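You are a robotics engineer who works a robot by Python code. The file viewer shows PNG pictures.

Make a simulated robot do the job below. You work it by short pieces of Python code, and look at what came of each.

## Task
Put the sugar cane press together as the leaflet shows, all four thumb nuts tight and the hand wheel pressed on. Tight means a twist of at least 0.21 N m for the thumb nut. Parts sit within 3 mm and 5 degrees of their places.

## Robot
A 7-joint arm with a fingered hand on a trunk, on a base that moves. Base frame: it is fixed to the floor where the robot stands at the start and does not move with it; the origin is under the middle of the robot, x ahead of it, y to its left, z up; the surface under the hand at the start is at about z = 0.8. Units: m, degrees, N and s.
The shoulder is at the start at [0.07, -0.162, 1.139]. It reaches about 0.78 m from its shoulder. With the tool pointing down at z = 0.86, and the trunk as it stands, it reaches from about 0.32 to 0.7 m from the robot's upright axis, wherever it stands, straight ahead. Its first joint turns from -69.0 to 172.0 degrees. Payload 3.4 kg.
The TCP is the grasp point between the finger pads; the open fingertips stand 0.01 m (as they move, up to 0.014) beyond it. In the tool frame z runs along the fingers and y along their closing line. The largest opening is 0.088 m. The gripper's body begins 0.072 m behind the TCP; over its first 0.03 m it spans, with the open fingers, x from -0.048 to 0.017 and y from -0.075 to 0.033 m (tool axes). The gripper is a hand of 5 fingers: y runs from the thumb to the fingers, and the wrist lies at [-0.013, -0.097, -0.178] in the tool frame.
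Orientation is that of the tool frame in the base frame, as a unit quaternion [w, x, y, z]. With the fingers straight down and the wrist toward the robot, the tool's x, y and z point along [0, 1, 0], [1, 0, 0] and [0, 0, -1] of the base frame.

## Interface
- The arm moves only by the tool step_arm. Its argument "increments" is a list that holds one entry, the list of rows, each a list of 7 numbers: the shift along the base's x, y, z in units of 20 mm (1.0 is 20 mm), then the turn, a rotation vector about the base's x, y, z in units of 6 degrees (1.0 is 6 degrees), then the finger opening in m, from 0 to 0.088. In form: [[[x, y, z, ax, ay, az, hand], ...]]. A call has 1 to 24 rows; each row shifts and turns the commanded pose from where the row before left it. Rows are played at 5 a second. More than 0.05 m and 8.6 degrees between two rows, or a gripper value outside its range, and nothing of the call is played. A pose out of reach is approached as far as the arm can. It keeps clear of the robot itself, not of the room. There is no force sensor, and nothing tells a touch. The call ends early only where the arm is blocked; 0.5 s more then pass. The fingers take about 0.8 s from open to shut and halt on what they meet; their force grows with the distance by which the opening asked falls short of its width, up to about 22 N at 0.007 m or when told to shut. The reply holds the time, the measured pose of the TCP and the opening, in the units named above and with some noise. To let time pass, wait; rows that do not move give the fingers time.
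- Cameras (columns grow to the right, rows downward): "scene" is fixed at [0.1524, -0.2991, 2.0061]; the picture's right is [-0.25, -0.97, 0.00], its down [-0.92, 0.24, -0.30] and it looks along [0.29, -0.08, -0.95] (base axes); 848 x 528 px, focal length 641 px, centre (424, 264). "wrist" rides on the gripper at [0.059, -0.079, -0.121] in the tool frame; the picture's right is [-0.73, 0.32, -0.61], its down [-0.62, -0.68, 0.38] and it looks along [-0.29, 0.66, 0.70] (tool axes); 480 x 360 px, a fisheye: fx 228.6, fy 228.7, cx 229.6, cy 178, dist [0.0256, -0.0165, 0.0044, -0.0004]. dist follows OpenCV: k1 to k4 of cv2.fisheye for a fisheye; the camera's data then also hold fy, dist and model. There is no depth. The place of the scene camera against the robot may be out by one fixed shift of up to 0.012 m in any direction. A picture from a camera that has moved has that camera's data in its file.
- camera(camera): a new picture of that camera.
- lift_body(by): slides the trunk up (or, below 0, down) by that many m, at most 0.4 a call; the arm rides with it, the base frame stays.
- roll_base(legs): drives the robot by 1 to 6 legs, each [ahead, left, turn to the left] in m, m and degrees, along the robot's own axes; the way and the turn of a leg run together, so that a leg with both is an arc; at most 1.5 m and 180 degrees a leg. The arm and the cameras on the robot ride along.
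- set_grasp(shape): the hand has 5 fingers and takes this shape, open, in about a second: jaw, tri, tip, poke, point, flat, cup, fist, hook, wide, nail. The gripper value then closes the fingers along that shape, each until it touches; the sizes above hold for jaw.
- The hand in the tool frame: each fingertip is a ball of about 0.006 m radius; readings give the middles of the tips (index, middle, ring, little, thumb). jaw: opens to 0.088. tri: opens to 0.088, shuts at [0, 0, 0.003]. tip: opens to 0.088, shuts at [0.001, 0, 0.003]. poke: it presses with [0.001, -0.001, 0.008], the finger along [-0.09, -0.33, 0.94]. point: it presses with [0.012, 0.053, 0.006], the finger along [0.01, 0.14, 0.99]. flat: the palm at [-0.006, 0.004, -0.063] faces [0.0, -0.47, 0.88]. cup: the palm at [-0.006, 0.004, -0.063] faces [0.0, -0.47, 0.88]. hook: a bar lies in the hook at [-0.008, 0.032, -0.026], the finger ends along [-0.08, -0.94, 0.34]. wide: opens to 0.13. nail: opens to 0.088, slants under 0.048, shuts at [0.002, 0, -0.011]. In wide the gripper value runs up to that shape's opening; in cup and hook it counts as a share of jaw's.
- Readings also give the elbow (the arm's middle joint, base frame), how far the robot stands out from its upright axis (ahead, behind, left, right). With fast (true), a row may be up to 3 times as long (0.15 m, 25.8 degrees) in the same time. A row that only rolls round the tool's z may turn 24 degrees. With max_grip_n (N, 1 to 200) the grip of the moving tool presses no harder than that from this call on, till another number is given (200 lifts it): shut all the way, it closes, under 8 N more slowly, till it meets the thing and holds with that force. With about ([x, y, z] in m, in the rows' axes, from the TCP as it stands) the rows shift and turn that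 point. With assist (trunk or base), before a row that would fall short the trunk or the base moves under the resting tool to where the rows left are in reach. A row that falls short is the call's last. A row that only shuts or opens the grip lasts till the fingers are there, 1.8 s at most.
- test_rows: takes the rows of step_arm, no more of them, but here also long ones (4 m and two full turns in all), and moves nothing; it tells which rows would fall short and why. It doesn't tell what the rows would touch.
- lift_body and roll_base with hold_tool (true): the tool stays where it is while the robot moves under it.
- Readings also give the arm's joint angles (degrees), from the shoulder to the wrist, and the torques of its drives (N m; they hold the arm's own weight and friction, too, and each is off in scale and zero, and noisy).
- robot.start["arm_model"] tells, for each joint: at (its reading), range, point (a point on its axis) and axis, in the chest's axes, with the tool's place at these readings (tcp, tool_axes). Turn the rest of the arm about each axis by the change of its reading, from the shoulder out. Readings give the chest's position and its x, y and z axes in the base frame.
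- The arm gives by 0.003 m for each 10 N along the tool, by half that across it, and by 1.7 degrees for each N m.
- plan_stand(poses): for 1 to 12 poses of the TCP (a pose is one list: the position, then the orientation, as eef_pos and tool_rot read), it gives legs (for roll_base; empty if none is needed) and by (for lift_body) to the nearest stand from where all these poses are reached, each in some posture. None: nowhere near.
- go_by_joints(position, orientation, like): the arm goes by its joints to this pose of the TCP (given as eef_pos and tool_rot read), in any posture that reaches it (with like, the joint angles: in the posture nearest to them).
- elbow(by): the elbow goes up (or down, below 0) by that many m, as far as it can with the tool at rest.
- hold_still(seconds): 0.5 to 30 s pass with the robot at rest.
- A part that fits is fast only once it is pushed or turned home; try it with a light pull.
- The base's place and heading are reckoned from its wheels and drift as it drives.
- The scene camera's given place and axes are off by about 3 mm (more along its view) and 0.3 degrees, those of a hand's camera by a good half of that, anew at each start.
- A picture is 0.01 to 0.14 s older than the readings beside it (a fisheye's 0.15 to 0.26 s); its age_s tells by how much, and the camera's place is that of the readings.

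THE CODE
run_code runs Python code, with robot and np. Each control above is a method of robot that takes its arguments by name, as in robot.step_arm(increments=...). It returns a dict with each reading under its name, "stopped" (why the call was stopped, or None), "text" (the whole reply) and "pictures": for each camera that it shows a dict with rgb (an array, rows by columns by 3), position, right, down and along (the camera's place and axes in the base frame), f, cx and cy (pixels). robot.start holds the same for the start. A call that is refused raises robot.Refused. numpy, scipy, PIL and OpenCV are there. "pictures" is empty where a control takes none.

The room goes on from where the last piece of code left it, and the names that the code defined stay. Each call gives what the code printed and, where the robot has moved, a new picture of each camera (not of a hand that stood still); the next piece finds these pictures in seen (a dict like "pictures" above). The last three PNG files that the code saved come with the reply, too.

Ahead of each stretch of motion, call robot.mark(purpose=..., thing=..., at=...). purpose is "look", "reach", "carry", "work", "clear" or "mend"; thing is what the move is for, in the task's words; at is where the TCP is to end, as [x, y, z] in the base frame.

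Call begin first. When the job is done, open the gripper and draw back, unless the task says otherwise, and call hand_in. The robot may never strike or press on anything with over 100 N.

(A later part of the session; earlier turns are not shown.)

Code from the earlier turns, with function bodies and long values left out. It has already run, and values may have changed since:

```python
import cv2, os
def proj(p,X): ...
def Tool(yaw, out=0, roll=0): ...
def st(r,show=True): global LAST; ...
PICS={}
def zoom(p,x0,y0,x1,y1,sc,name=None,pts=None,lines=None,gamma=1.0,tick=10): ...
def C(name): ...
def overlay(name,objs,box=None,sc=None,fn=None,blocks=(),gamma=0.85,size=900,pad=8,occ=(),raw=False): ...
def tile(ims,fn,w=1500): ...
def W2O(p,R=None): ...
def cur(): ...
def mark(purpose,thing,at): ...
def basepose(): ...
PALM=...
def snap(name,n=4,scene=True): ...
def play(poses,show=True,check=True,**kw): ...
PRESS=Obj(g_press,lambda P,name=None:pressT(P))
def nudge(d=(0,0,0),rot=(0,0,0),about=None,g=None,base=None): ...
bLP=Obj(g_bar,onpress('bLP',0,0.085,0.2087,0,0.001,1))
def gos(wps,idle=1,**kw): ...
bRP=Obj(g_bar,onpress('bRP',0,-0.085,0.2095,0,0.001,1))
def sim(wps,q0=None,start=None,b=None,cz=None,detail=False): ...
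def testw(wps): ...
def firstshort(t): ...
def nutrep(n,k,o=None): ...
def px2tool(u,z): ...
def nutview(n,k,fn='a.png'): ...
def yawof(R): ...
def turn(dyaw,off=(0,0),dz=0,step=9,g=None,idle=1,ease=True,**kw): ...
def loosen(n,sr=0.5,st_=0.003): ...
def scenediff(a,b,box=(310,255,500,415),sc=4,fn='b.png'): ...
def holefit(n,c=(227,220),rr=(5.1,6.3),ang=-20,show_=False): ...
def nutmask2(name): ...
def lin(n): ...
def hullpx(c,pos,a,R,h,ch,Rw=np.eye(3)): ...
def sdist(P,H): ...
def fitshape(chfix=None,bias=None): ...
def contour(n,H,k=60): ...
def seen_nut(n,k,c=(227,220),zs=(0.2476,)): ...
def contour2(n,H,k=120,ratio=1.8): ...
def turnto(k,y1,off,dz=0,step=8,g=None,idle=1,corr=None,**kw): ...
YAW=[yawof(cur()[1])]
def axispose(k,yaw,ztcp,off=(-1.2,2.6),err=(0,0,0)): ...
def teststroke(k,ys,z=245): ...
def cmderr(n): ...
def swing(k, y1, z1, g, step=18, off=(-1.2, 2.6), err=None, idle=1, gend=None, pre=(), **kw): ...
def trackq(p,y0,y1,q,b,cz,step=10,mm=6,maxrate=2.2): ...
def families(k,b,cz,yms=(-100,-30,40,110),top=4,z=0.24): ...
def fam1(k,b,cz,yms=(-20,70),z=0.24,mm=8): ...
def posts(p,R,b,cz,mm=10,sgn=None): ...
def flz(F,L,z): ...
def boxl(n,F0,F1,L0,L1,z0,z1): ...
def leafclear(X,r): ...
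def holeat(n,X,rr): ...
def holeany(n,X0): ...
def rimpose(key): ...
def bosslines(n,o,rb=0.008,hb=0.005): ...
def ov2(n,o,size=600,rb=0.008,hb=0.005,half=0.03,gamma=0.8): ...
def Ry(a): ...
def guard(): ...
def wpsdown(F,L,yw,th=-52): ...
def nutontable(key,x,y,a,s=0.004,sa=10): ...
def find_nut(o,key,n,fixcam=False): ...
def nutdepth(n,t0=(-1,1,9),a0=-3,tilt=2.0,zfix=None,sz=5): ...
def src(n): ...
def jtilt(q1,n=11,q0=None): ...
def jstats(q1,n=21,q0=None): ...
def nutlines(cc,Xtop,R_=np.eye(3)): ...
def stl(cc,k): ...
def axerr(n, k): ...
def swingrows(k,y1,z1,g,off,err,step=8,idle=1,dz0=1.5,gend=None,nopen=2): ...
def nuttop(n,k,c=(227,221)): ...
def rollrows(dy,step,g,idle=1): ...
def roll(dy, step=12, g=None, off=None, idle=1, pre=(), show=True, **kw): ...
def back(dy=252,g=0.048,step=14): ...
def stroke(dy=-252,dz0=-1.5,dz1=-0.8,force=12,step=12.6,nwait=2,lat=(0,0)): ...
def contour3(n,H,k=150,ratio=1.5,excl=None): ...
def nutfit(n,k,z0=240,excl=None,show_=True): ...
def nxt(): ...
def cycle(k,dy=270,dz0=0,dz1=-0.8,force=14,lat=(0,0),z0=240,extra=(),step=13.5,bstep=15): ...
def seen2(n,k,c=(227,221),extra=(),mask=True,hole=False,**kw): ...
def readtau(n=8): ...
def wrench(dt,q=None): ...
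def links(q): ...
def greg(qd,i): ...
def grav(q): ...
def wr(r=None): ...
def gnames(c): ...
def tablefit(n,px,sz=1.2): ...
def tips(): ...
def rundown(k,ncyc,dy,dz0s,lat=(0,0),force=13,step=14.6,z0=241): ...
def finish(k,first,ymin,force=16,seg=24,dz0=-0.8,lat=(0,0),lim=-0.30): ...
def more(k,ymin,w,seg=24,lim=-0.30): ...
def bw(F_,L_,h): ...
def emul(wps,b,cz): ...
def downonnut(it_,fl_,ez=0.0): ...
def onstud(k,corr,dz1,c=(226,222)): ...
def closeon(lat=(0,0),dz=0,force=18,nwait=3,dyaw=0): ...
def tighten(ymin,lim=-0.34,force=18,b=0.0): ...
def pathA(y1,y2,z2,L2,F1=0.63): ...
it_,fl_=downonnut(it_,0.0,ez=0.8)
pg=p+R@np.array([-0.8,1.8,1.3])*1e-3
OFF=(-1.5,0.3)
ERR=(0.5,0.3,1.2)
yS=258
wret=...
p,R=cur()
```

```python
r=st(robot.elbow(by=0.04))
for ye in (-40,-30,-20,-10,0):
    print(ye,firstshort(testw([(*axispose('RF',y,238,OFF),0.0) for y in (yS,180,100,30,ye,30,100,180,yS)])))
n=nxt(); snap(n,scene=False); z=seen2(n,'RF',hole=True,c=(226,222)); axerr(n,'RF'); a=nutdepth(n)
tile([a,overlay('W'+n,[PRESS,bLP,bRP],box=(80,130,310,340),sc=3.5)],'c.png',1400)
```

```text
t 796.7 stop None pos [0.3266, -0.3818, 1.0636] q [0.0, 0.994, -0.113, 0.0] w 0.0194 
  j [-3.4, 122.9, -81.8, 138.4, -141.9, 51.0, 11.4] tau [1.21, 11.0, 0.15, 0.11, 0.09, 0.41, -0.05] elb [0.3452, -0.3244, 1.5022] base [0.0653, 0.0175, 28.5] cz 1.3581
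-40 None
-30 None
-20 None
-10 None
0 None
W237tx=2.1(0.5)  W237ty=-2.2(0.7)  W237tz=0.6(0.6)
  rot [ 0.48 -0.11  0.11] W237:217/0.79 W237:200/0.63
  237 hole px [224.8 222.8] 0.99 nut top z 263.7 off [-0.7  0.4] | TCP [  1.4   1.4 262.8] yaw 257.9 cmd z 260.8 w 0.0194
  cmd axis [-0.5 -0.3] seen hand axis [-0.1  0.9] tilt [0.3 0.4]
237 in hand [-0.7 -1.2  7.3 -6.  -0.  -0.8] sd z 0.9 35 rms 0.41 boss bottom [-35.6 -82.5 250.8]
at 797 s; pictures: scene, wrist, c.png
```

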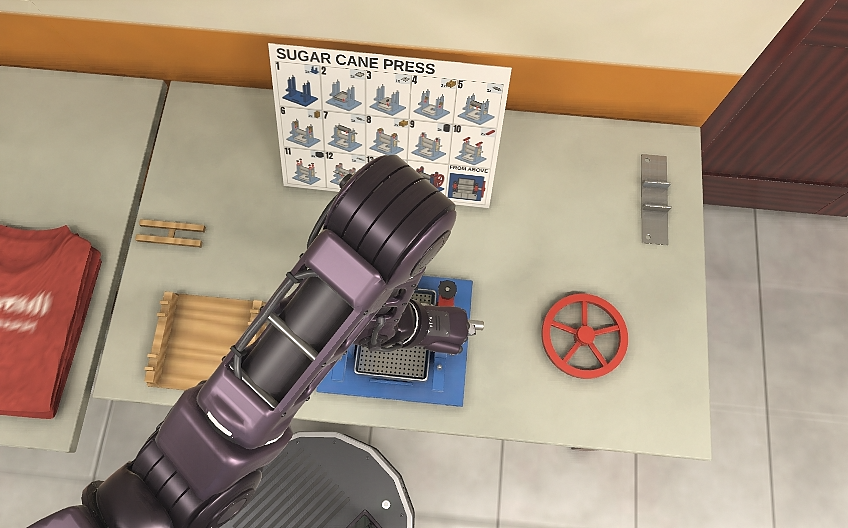

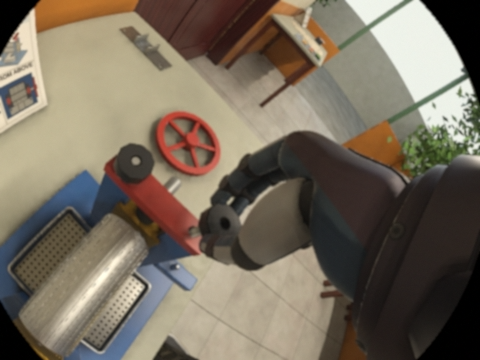

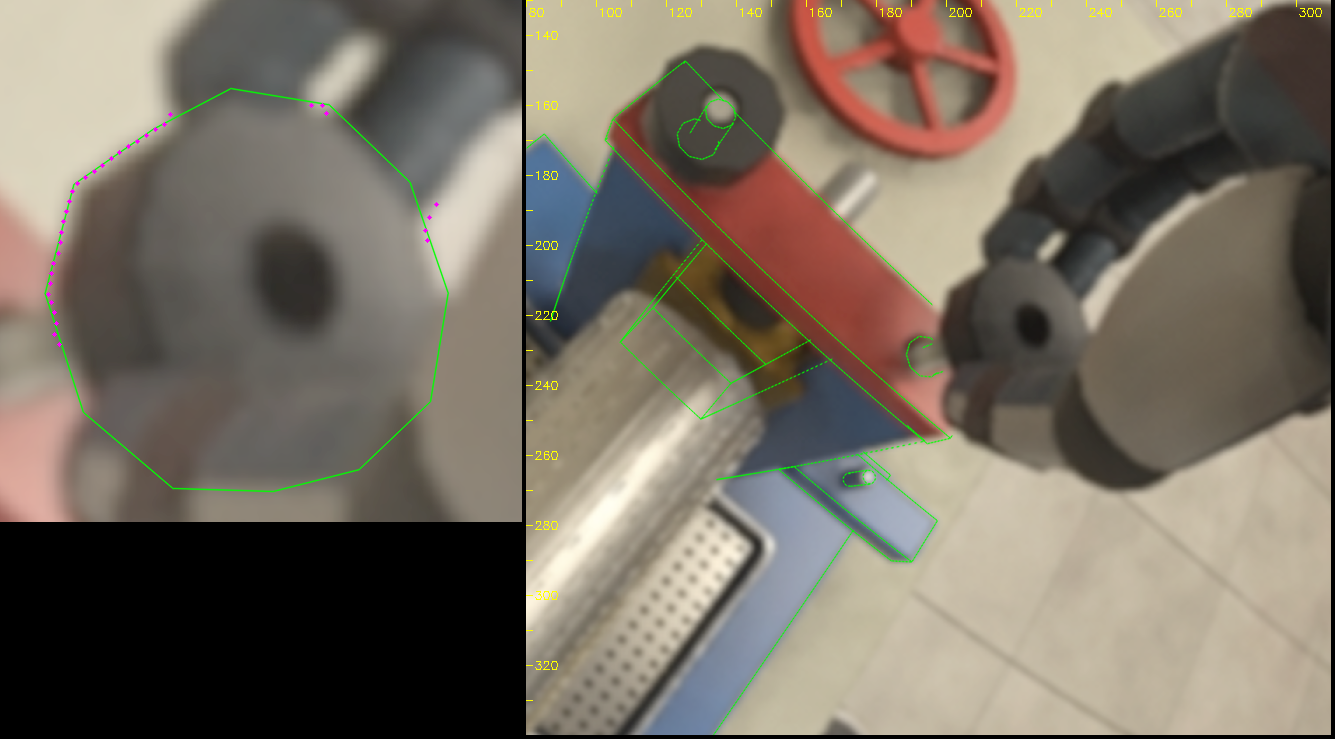

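```python
n=onstud('RF',(0.3,-1.0),-14.8,c=(225,222))
```

```text
t 798.1 stop None pos [0.3265, -0.3839, 1.0483] q [0.0, 0.994, -0.113, 0.0] w 0.0194 
  j [-3.1, 119.5, -82.2, 136.4, -142.8, 52.3, 12.1] tau [0.76, 10.44, -0.14, 0.0, 0.04, 0.52, 0.05] elb [0.3475, -0.3315, 1.4849] base [0.0653, 0.0175, 28.5] cz 1.3581
  rows 7 err mm [-0.6  0.4  0.6] deg [0.  0.  0.2]
   F [-0.7 -0.6 -0.7] Mz -0.06 +- 0.08 res [ 0.31  0.09 -0.17 -0.   -0.01 -0.01  0.  ]
W238tx=2.6(0.5)  W238ty=-3.2(0.7)  W238tz=2.6(0.5)
  rot [ 0.5  -0.12  0.18] W238:223/0.90 W238:201/0.43
  238 hole px [224.8 222.8] 0.99 nut top z 251.0 off [ 0.7 -0.4] | TCP [  2.4  -0.3 249. ] yaw 257.9 cmd z 246.0 w 0.0194
at 798 s; pictures: scene, wrist, c.png
```

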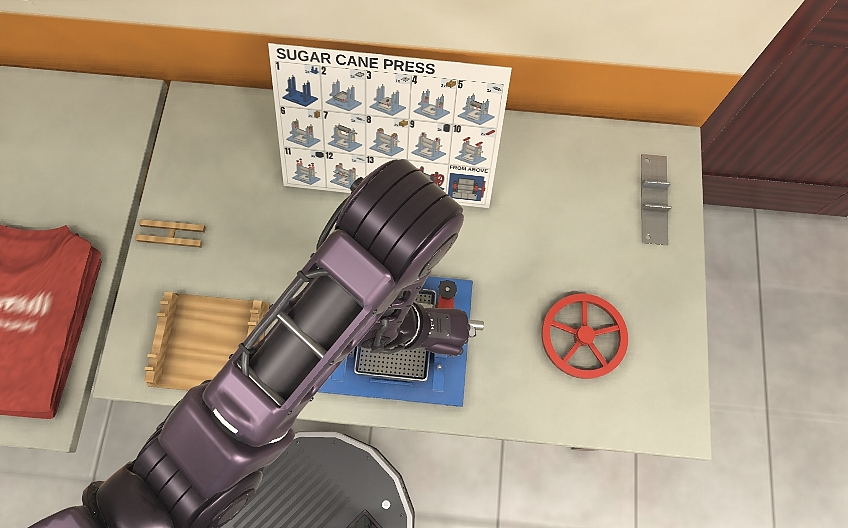

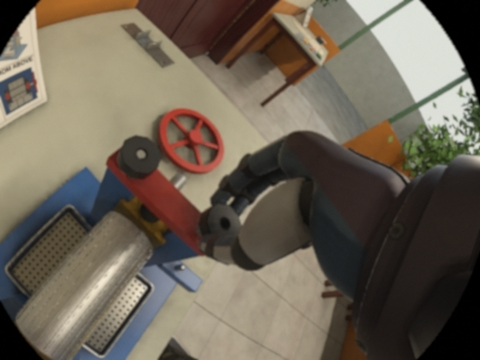

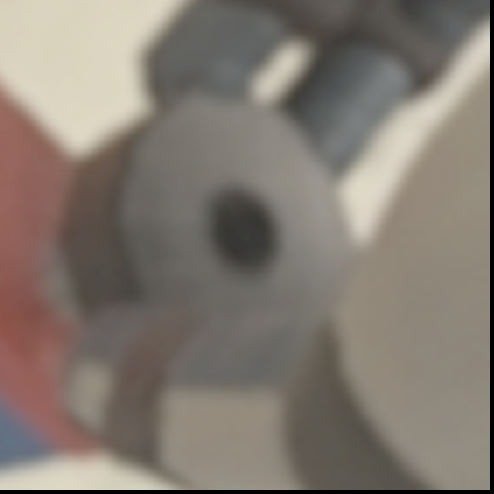

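```python
gos([nudge((-0.4,0.2,-6.8))],idle=2,v=0.003,v0=0.003,vend=0.002,blend=0.001); w=wr(); n=nxt(); snap(n,scene=False); z=seen2(n,'RF',hole=True,c=(225,222)); axerr(n,'RF')
```

```text
t 799.2 stop None pos [0.3283, -0.3831, 1.0445] q [0.0, 0.994, -0.113, 0.001] w 0.0194 
  j [-3.1, 118.1, -82.1, 135.7, -143.0, 53.0, 12.4] tau [-0.22, 9.94, -0.31, 0.57, 0.33, 0.37, -0.07] elb [0.3475, -0.335, 1.4798] base [0.0653, 0.0175, 28.5] cz 1.3582
  rows 5 err mm [1.5 0.9 3.6] deg [-0.01 -0.11  0.2 ]
   F [-2.1  0.9 -1.1] Mz -0.02 +- 0.08 res [-0.22  0.13  0.23 -0.16  0.04 -0.01 -0.01]
W239tx=3.2(0.5)  W239ty=-3.0(0.7)  W239tz=1.5(0.5)
  rot [ 0.71 -0.21  0.15] W239:226/0.72 W239:191/0.47
  239 hole px [224.4 222.8] 0.99 nut top z 242.7 off [ 0.9 -0.5] | TCP [  2.8   0.3 242. ] yaw 257.8 cmd z 239.2 w 0.0194
  cmd axis [-0.6 -1.1] seen hand axis [ 1.4 -0.2] tilt [0.2 0.5]
at 799 s; pictures: scene, wrist
```

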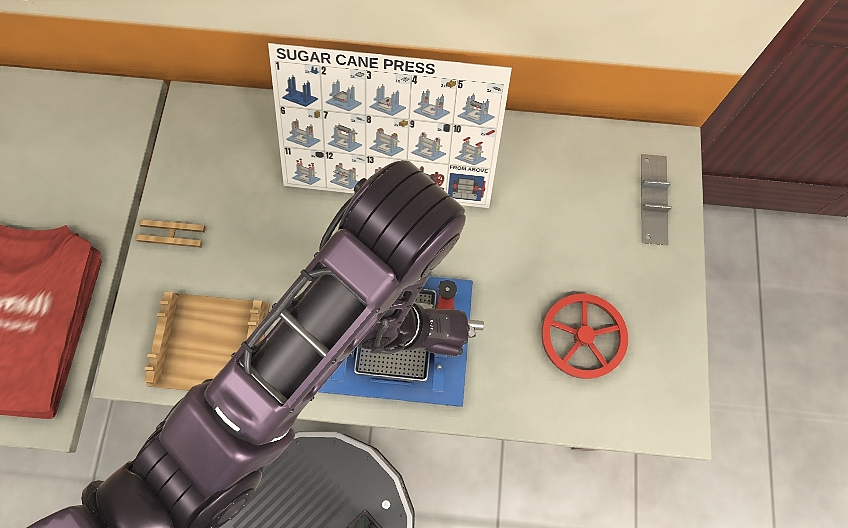

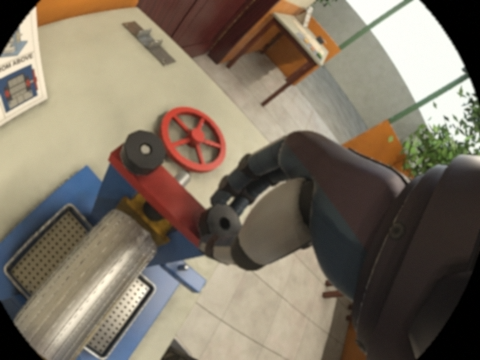

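```python
OFF=(-1.8,0.0)
mark('work','thumb nut',cur()[0])
roll(-288,step=14.4,g=0.0,pre=[[0,0,-1.2/20,0,0,0,0.0]]); wr(); n1=nxt(); snap(n1,n=2,scene=False); a=zoom(PICS['W'+n1],190,190,260,260,7,gamma=0.55,tick=0); print(tips())
back(288,step=15); n=nxt(); snap(n,scene=False); seen2(n,'RF',hole=True); axerr(n,'RF'); b=nutfit(n,'RF',242)
tile([a,b],'c.png',1500)
```

```text
t 804.3 stop None w 0.0197 j [43, 130, -132, 132, 145, 42, -25] tau [-5.32, 8.28, 0.53, -1.64, 0.18, 0.86, -0.12] err [0.7 1.6 1.9] [-0.3 -0.  -0.4]
   F [-2.7 -3.1 -1. ] Mz -0.01 +- 0.08 res [ 0.27  0.4   0.23 -0.01  0.04 -0.03 -0.01]
[[8.4, 14.3, 2.0], [-7.1, 16.0, 2.7], [1.7, -16.6, 2.9]]
t 809.9 stop None w 0.0494 j [-12, 119, -77, 135, -145, 50, 18] tau [0.54, 9.82, -0.09, 0.14, -0.04, 0.51, -0.06] err [0.5 0.9 0.8] [ 0.1 -0.  -0.2]
W241tx=4.1(0.5)  W241ty=-4.7(0.7)  W241tz=1.3(0.5)
  rot [ 1.76 -0.81 -1.47] W241:198/1.04 W241:198/0.31
  241 hole px [223.8 222.6] 0.99 nut top z 241.5 off [ 1.1 -0.7] | TCP [  2.3  -0.7 240. ] yaw 255.5 cmd z 238.0 w 0.0494
  cmd axis [-0.9 -0.8] seen hand axis [ 0.5 -0.9] tilt [0.5 0.3]
  241 nut top z 242.5  flats 34.3 (mod 36; vs tool -5.3) off [ 1.5 -0.3] 106 rms 0.50
at 810 s; pictures: scene, wrist, c.png
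```

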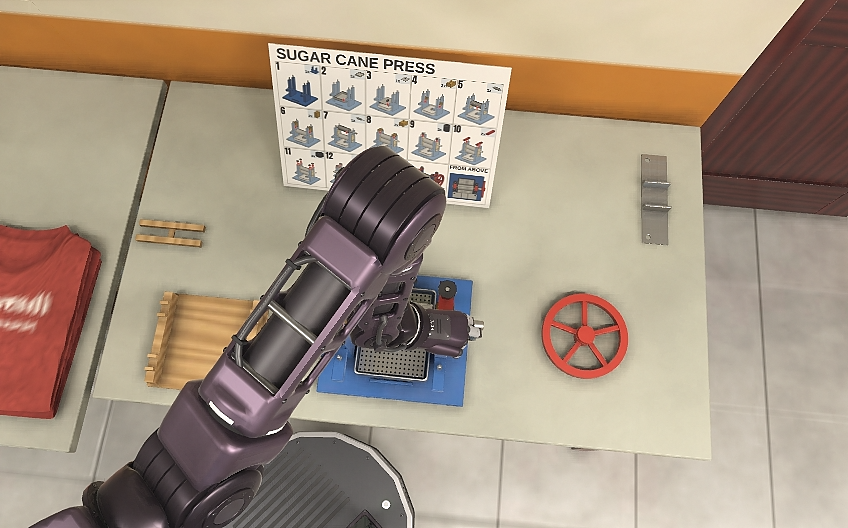

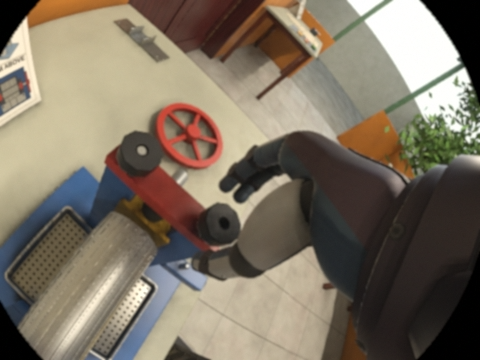

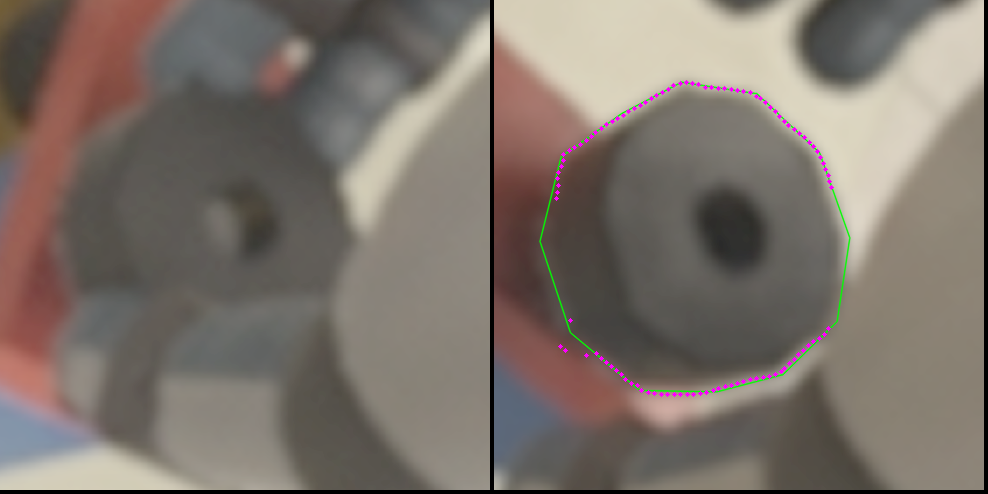

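```python
OFF=(-1.2,0.0)
rundown('RF',3,288,[-1.5,-0.4,-0.4],lat=(-0.5,0.4),step=14.4)
```

```text
closed w 0.024
t 816.0 stop None w 0.0192 j [41, 128, -132, 132, 143, 43, -22] tau [-5.34, 8.48, -0.17, -1.04, 0.09, 0.59, -0.11] err [1.1 1.4 1.1] [ 0.2 -0.3 -0.3]
   F [-3.1 -1.2  0.4] Mz 0.03 +- 0.08 res [ 0.22  0.33  0.02 -0.14 -0.01 -0.03  0.  ]
   tips [[8.2, 15.5, 2.8], [-7.0, 15.9, 2.5], [1.3, -18.3, 3.4]]
t 822.2 stop None w 0.049 j [-13, 118, -76, 135, -146, 50, 18] tau [1.53, 10.94, -0.27, 0.1, 0.0, 0.32, 0.03] err [-1.2  1.9  3.6] [ 0.2 -0.   0.1]
W243tx=2.7(0.5)  W243ty=-1.9(0.7)  W243tz=0.8(0.5)
  rot [ 0.6  -0.1   0.26] W243:222/0.88 W243:203/0.39
  TCP [  1.4   0.4 238.3] yaw 257.8 cmd z 235.9
  cmd axis [-0.8 -0.4] seen hand axis [0.2 0.3] tilt [0.5 0.6]
  243 nut top z 242.3  flats 5.8 (mod 36; vs tool -0.1) off [1.9 0.4] 108 rms 0.56
closed w 0.021
t 829.3 stop None w 0.0195 j [41, 128, -132, 132, 142, 43, -21] tau [-4.7, 7.35, 0.45, 1.47, -0.2, -0.14, 0.04] err [ 1.2 -0.8  0.1] [ 0.2 -0.3 -0.2]
   F [-0.6  3.7  1.6] Mz -0.05 +- 0.08 res [ 0.17  0.45  0.3  -0.01  0.04 -0.04 -0.01]
   tips [[7.0, 15.1, 3.8], [-8.6, 14.8, 2.9], [-0.1, -17.7, 1.5]]
t 835.1 stop None w 0.0481 j [-12, 118, -76, 136, -145, 51, 18] tau [1.3, 10.12, 0.24, 0.08, 0.09, 0.39, 0.01] err [0.7 2.8 1.8] [-0.1  0.   0.1]
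W245tx=0.3(0.5)  W245ty=-2.1(0.7)  W245tz=0.7(0.5)
  rot [ 0.48 -0.15  0.27] W245:232/0.81 W245:200/0.36
  TCP [  0.7   0.8 236.4] yaw 258.0 cmd z 234.9
  cmd axis [-0.8 -0.4] seen hand axis [-0.5  0.7] tilt [0.3 0.4]
  245 nut top z 241.1  flats 7.7 (mod 36; vs tool 1.7) off [1.6 0.2] 111 rms 0.44
closed w 0.0237
t 842.1 stop None w 0.0195 j [42, 128, -132, 132, 143, 43, -22] tau [-4.77, 8.08, -0.17, 0.34, -0.05, 0.0, -0.02] err [-0.   0.8  0.4] [ 0.2 -0.1  0.1]
   F [-2.2  2.1  0.8] Mz -0.01 +- 0.08 res [ 0.6   0.82  0.11 -0.26 -0.01 -0.07  0.  ]
   tips [[7.7, 15.0, 3.8], [-8.0, 15.9, 2.9], [0.3, -17.2, 1.9]]
t 847.8 stop None w 0.0475 j [-12, 118, -77, 135, -145, 51, 17] tau [0.9, 10.62, 0.22, 0.26, 0.05, 0.42, 0.03] err [-0.2  1.9  0.8] [0.  0.1 0.1]
W247tx=0.3(0.6)  W247ty=5.5(0.7)  W247tz=-6.4(0.6)
  rot [-1.44 -0.98 -0.04] W247:249/0.58 W247:26/0.57
  TCP [ -0.3   4.2 230.4] yaw 258.6 cmd z 233.9
  cmd axis [-0.8 -0.4] seen hand axis [-1.5  4. ] tilt [-1.6 -0. ]
  247 nut top z 235.6  flats 6.5 (mod 36; vs tool -0.2) off [0.  4.1] 107 rms 0.68
at 848 s; pictures: scene, wrist, c.png
```

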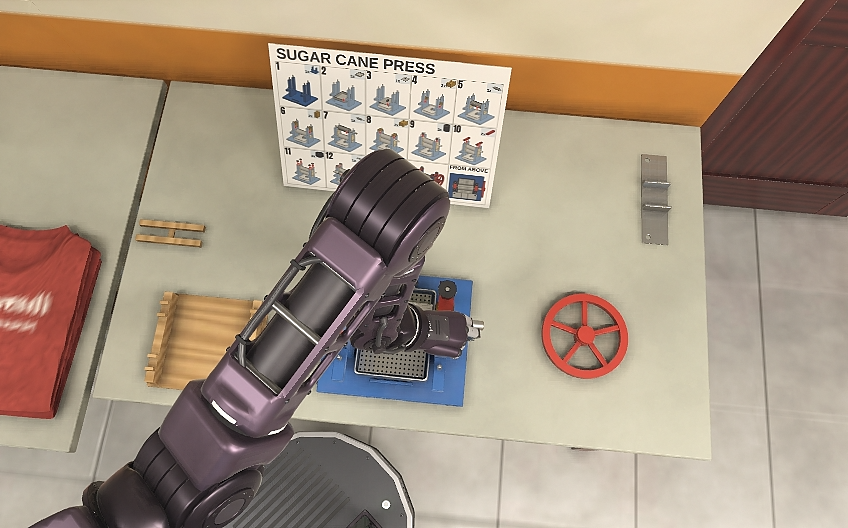

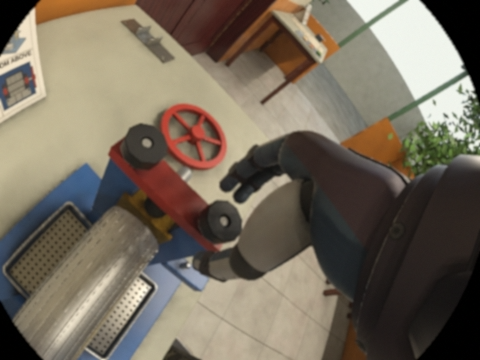

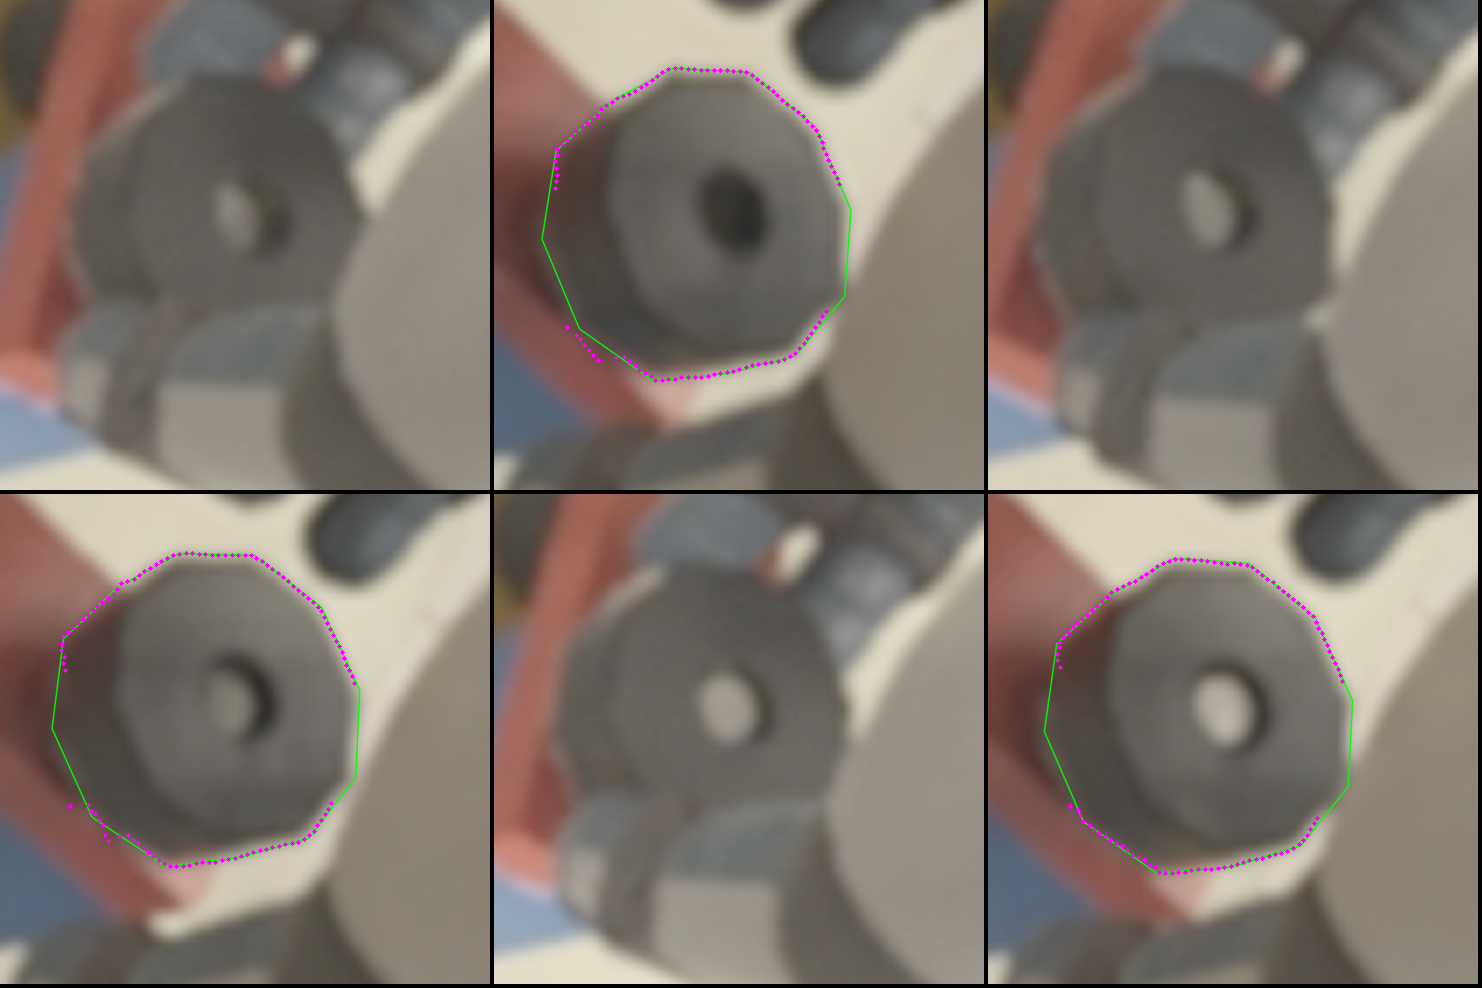

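```python
stroke(-288,dz0=0,dz1=-0.5,force=15,step=14.4); w=wr(); print(tips())
back(216,step=15); wr(); n=nxt(); snap(n,scene=False); seen2(n,'RF'); axerr(n,'RF'); tile([nutfit(n,'RF',238.5)],'c.png',600)
```

```text
closed w 0.0214
t 854.6 stop None w 0.0187 j [42, 128, -132, 132, 143, 43, -22] tau [-4.82, 7.5, 0.96, 1.11, -0.2, 0.13, -0.01] err [-1.6 -1.5  0.9] [ 0.1 -0.2 -0. ]
   F [-0.4  2.4  2. ] Mz -0.01 +- 0.08 res [ 0.04  0.39  0.46  0.11  0.07 -0.03 -0.03]
[[8.0, 15.7, 4.6], [-7.5, 15.0, 3.4], [0.7, -18.2, 2.0]]
t 859.2 stop None w 0.0475 j [-6, 116, -74, 110, -59, 47, -1] tau [1.25, 12.03, 0.61, -1.12, -0.06, 0.38, 0.03] err [-1.1  0.8  0.9] [0.  0.  0.4]
   F [-0.5 -0.  -1.2] Mz -0.06 +- 0.08 res [-0.4   0.41 -0.19  0.1   0.03 -0.04 -0.01]
W248tx=-1.4(0.3)  W248ty=-2.8(0.3)  W248tz=-0.7(0.5)
  rot [ 0.81 -0.38 -0.97] W248:268/0.28 W248:24/0.49 W248:296/0.62
  TCP [  0.1  -0.3 233.4] yaw 185.1 cmd z 233.4
  cmd axis [-0.8 -0.4] seen hand axis [-0.5  0.8] tilt [-0.  -0.1]
  248 nut top z 237.7  flats 3.7 (mod 36; vs tool -1.4) off [-0.3  0.1] 101 rms 0.51
at 859 s; pictures: scene, wrist, c.png
```

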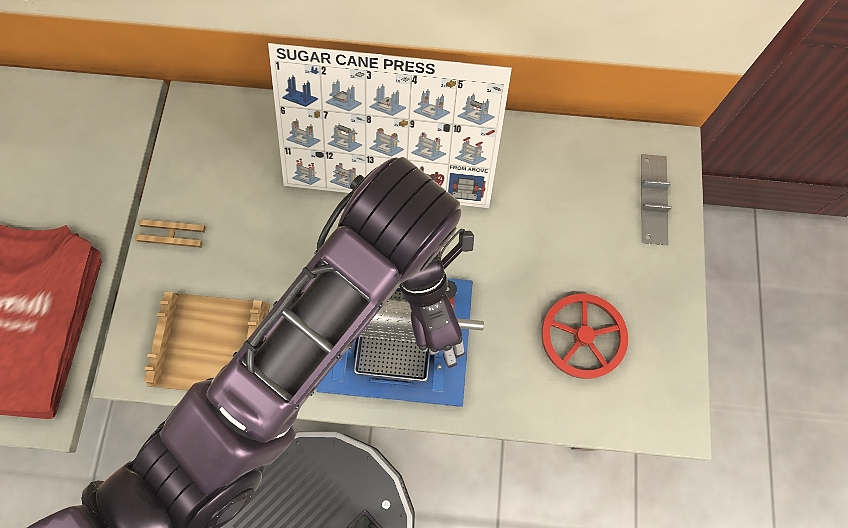

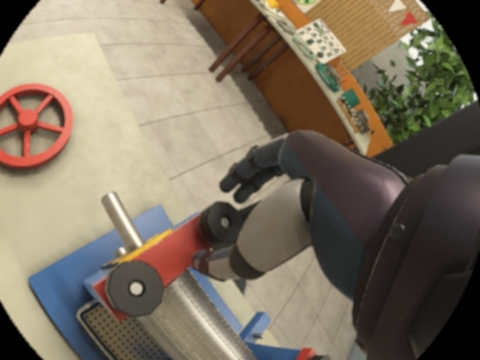

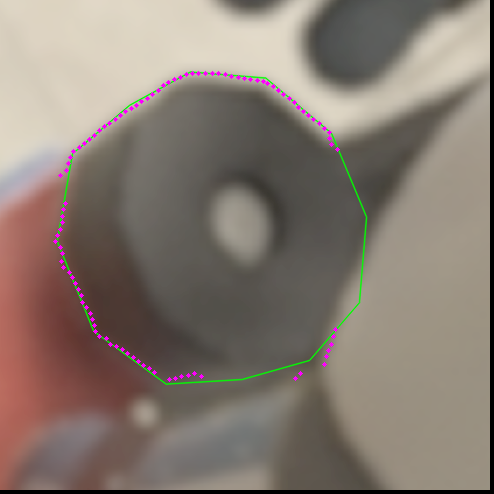

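```python
closeon((0.3,-0.6),0.5); roll(-60,step=10,g=0.0,idle=0,show=False); w=wr(); print(YAW[0],tips())
if w[5]>-0.3: w=tighten(0,lim=-0.345)
```

```text
closed w 0.0199 [[6.9, 15.2, 4.0], [-8.0, 15.4, 2.0], [1.0, -18.6, 1.9]]
   F [-0.8  1.1 -0.8] Mz 0.02 +- 0.08 res [-0.71  0.74 -0.2   0.43  0.01 -0.07 -0.  ]
   F [2.7 0.9 0.8] Mz -0.12 +- 0.08 res [ 0.02 -0.02 -0.39 -0.11  0.05  0.01 -0.03]
126 [[6.7, 12.7, 3.3], [-8.0, 15.4, 2.0], [-4.8, -18.5, 1.7]]
   F [ 1.8 -0.3  0.9] Mz -0.20 +- 0.08 res [ 0.3   0.26 -0.24  0.18  0.02 -0.01 -0.01]
   yaw 110 w 0.0175 tips [[7.1, 13.0, 2.9], [-7.6, 16.1, 2.9], [-2.0, -18.1, 2.1]]
   F [ 0.  -0.9  1.3] Mz -0.23 +- 0.08 res [ 0.16  0.06 -0.25  0.04  0.03  0.   -0.01]
   yaw 99 w 0.0173 tips [[7.1, 13.0, 2.9], [-6.0, 16.8, 4.3], [0.3, -16.6, 2.2]]
   F [ 1.5 -3.7  1.1] Mz -0.36 +- 0.08 res [ 0.41  0.72 -0.25  0.58  0.03 -0.04 -0.02]
   yaw 88 w 0.0175 tips [[7.1, 13.0, 2.9], [-6.0, 16.8, 4.3], [0.3, -16.6, 2.2]]
at 866 s; pictures: scene, wrist, c.png
```

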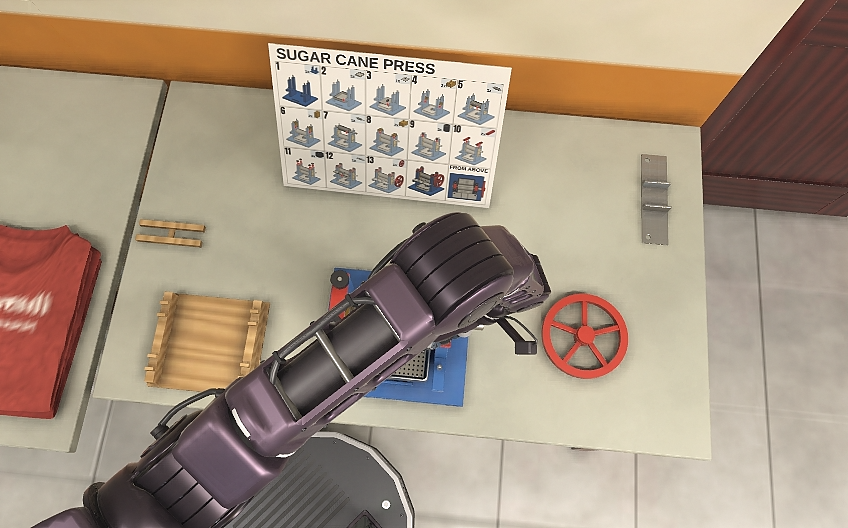

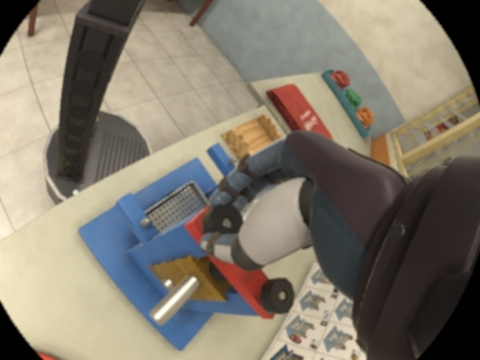

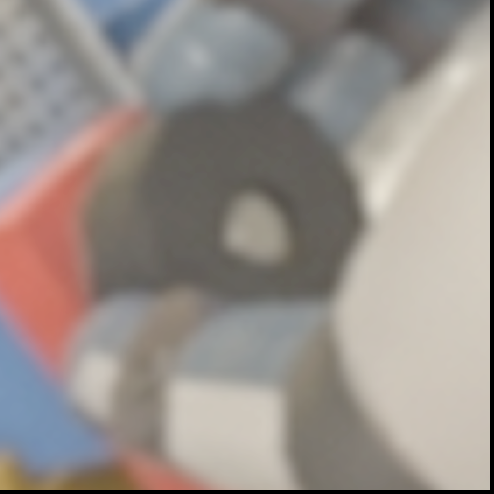

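```python
for i in range(2):
    roll(-10,step=6,g=0.0,idle=0,show=False,max_grip_n=18); w=wr(); print(YAW[0],tips(),LAST['gripper_width'])
    if w[5]<-0.38 or abs(LAST['fingertips'][4][0])>0.004 or LAST['fingertips'][0][1]<0.0108: break
```

```text
F [ 2.3 -5.4  1.1] Mz -0.41 +- 0.08 res [ 0.4   0.4  -0.08  0.28  0.   -0.02 -0.01]
78 [[7.1, 13.0, 2.9], [-7.2, 18.1, 4.2], [0.3, -16.6, 2.2]] 0.0175
at 867 s; pictures: scene, wrist
```

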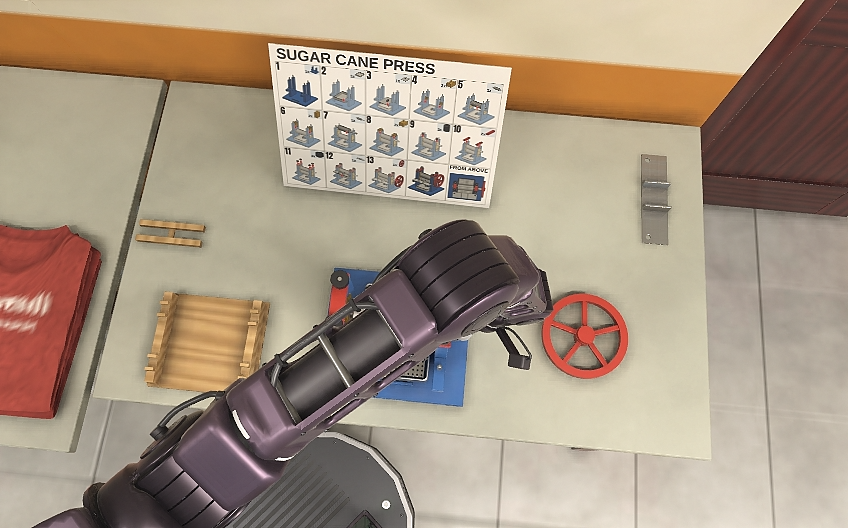

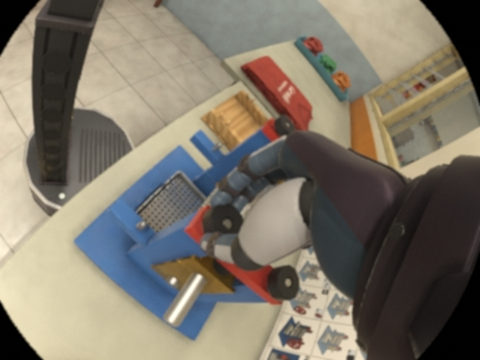

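```python
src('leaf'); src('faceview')
a=zoom(PICS['W236'],115,0,345,120,6,gamma=1.0,tick=0); b=zoom(PICS['W234'],0,70,270,225,5,gamma=1.0,tick=0)
tile([a,b],'c.png',1400)
```

```text
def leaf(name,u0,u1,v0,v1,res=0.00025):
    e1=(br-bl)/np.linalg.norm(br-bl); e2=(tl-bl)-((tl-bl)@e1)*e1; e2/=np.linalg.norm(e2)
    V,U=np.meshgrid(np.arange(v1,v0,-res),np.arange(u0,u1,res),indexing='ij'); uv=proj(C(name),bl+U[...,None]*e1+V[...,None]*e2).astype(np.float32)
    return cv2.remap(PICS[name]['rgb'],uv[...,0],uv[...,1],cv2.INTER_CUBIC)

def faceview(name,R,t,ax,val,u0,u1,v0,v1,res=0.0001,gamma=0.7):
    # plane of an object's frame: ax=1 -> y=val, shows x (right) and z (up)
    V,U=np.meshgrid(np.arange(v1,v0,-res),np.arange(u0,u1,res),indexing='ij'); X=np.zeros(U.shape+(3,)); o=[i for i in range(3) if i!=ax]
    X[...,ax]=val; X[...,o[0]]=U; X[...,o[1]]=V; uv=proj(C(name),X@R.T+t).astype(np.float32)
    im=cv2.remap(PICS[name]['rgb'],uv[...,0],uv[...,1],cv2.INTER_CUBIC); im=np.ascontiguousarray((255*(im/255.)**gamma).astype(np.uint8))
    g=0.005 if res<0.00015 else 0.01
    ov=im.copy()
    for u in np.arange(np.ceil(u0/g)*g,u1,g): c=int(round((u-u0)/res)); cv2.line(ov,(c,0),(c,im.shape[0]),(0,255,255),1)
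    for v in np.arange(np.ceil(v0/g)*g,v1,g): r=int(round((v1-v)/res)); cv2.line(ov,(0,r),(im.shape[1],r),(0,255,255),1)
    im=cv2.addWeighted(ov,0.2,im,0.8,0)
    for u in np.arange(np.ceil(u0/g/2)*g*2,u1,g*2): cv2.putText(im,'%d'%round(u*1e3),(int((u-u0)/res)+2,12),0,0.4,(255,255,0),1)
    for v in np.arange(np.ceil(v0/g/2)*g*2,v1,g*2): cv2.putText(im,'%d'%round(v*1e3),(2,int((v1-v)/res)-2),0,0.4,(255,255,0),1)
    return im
at 867 s; pictures: c.png
```

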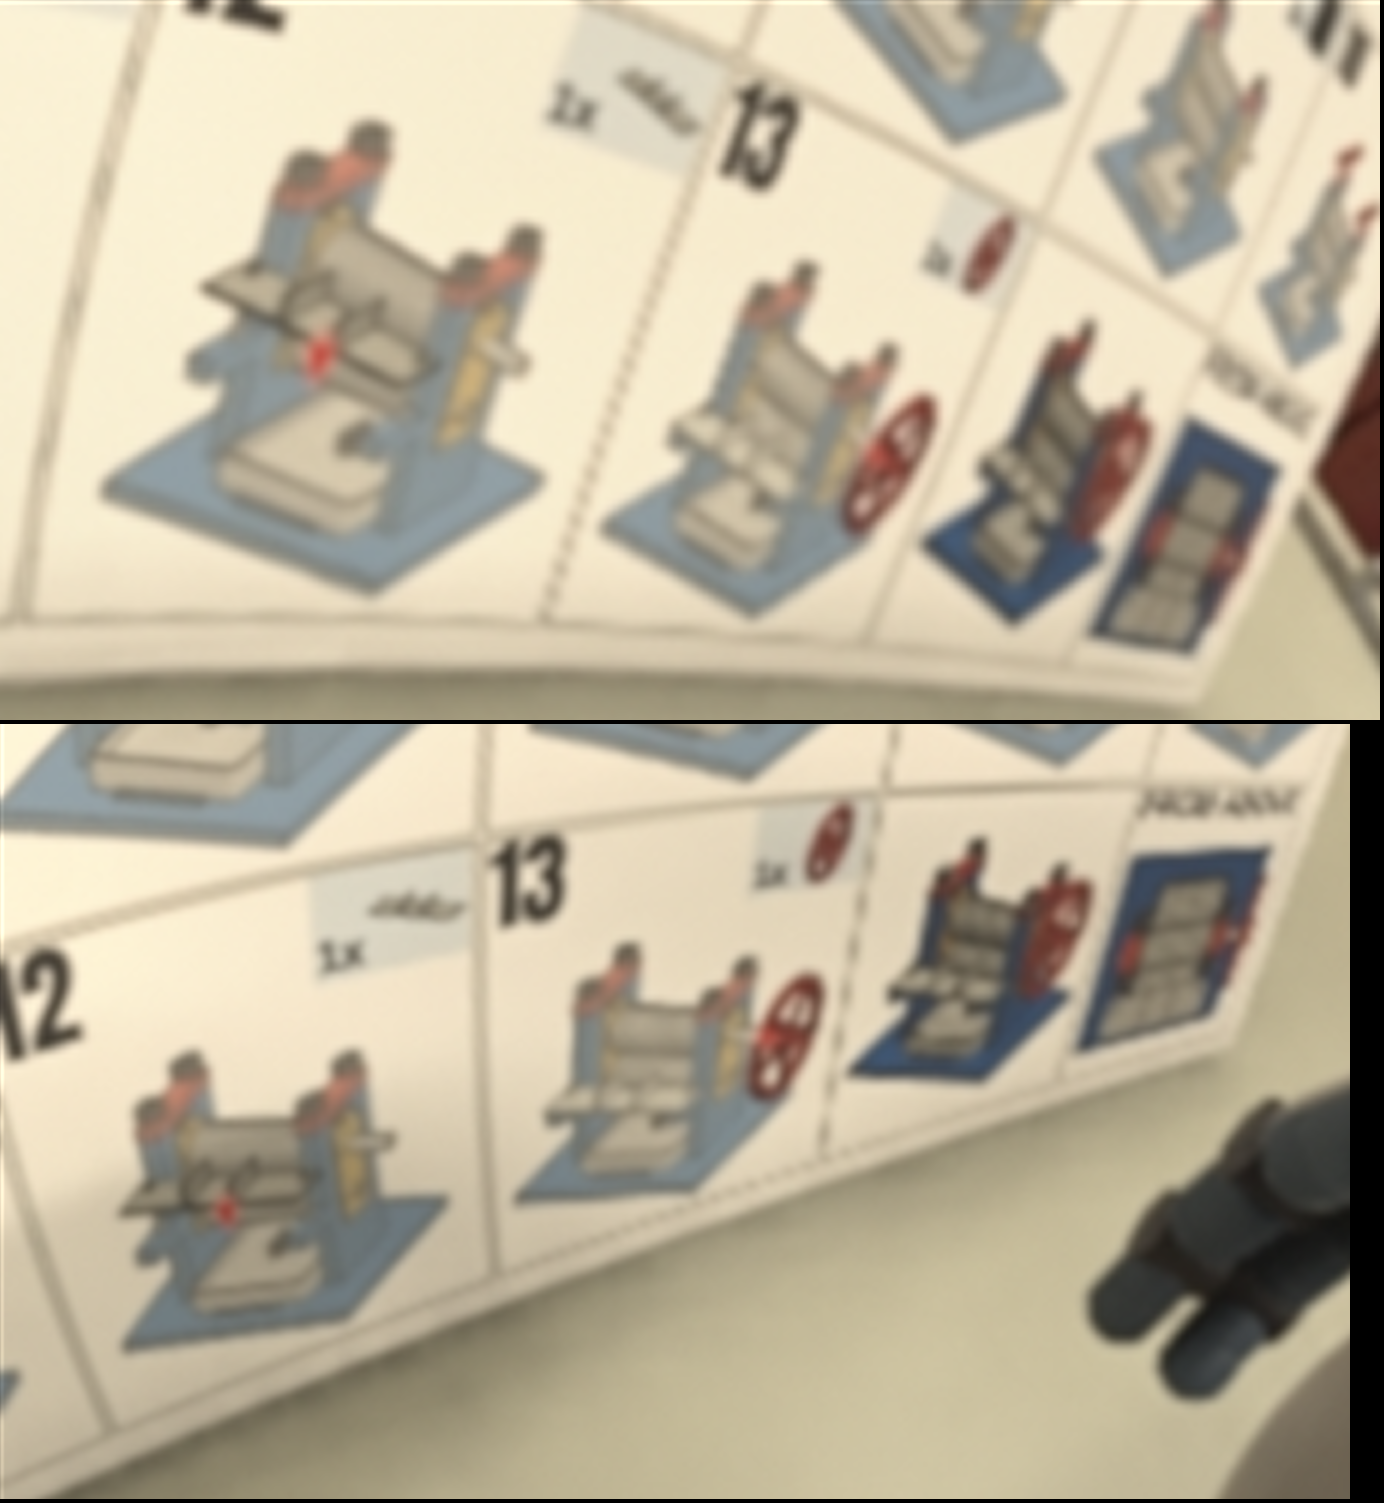

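```python
snap('250',n=12)
Pf=flz(0.81,-0.65,0.003); Pw=flz(0.517,-0.508,0.012)
def views(X,maxd=0.5):
    out=[]
    for k,P_ in PICS.items():
        if k[0]!='W': continue
        try: c=C(k)
        except Exception: continue
        d=X-c['position']; dist=np.linalg.norm(d)
        if dist>maxd or d@c['along']/dist<0.45: continue
        u=proj(c,X)
        if 15<u[0]<465 and 15<u[1]<345 and cv2.pointPolygonTest(np.array(PALM,np.float32),(float(u[0]),float(u[1])),False)<0: out.append((round(dist,3),k,u.round()))
    return sorted(out,key=lambda x:x[0])
print(views(Pf,0.62)[:14]); print(views(Pw,0.42)[:14])
a=zoom(PICS['S250'],625,140,685,260,8,gamma=1.0,tick=10); b=zoom(PICS['S250'],530,280,640,390,8,gamma=1.0,tick=10)
tile([a,b],'c.png',1400)
```

```text
[(np.float64(0.306), 'W136', array([324., 280.])), (np.float64(0.312), 'W140', array([308., 289.])), (np.float64(0.383), 'W111', array([133., 162.])), (np.float64(0.458), 'W87', array([ 40., 105.])), (np.float64(0.568), 'W62', array([319., 272.])), (np.float64(0.576), 'W60', array([306., 273.]))]
[(np.float64(0.278), 'W138', array([200.,  37.])), (np.float64(0.278), 'W139', array([201.,  37.])), (np.float64(0.283), 'W137', array([199.,  40.])), (np.float64(0.296), 'W136', array([190.,  52.])), (np.float64(0.299), 'W140', array([179.,  64.])), (np.float64(0.346), 'W62', array([254., 165.])), (np.float64(0.36), 'W60', array([235., 171.])), (np.float64(0.385), 'W87', array([ 95., 293.]))]
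at 867 s; pictures: c.png
```

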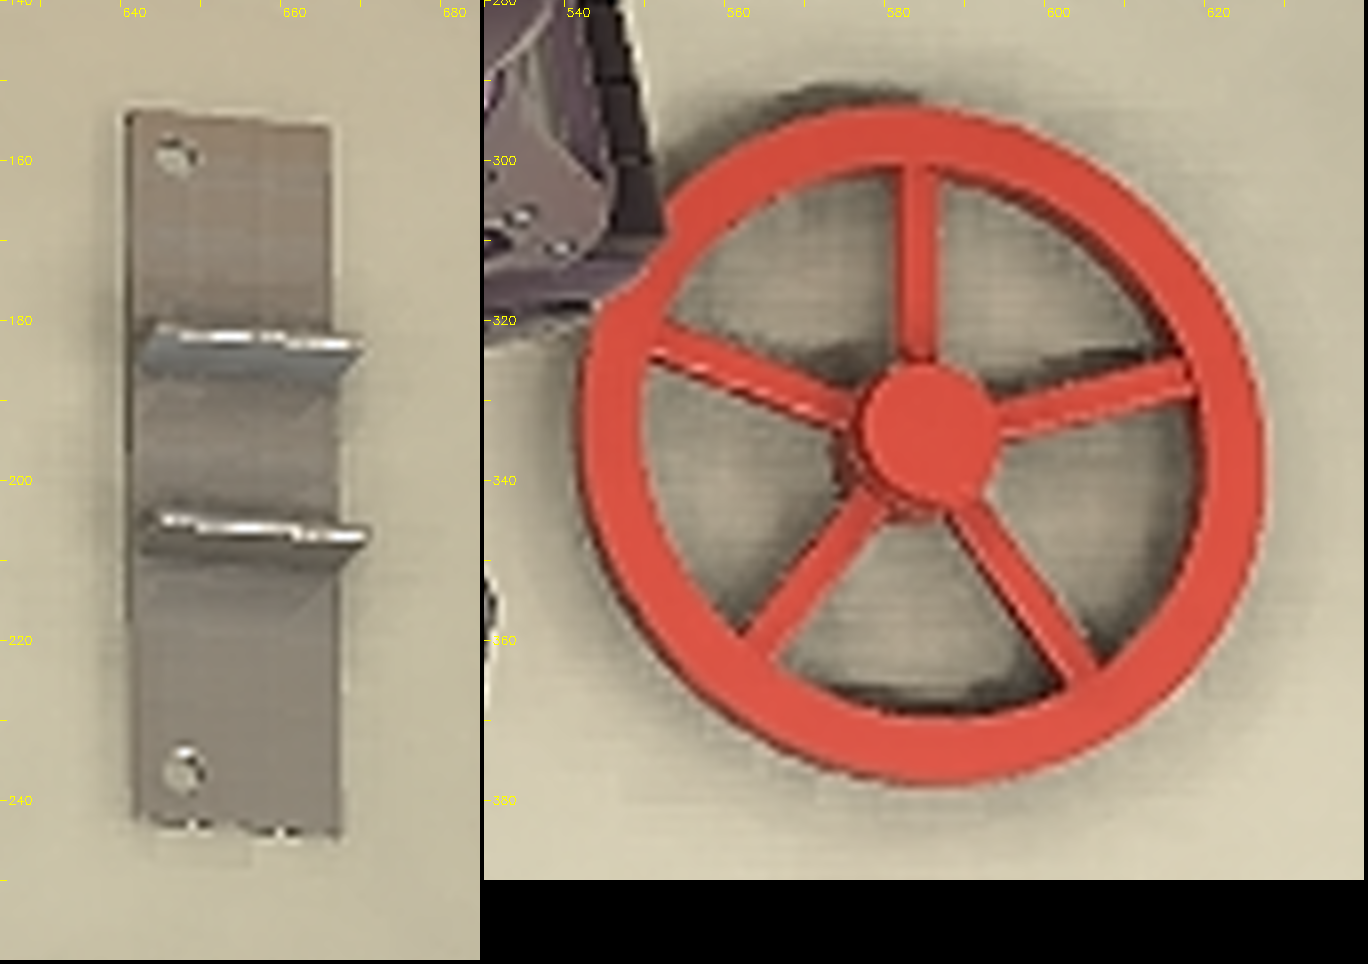

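```python
def crop(k,X,r,sc,g=0.9):
    u=proj(C(k),X); return zoom(PICS[k],int(u[0]-r),int(u[1]-r),int(u[0]+r),int(u[1]+r),sc,gamma=g,tick=20)
tile([crop('W136',Pf,70,4.5),crop('W140',Pf,70,4.5),crop('W111',Pf,70,4.5),crop('W87',Pf+[0,0,0],40,7.8),crop('W140',Pw,62,5),crop('W87',Pw,62,5)],'c.png',1950)
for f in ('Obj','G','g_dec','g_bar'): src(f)
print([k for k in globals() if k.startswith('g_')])
```

```text
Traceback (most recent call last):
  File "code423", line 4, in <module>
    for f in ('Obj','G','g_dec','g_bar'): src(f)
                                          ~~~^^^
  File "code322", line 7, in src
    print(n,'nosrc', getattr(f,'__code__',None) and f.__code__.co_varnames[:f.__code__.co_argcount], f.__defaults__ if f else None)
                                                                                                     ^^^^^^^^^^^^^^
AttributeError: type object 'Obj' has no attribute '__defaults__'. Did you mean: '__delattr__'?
at 867 s; pictures: c.png
```

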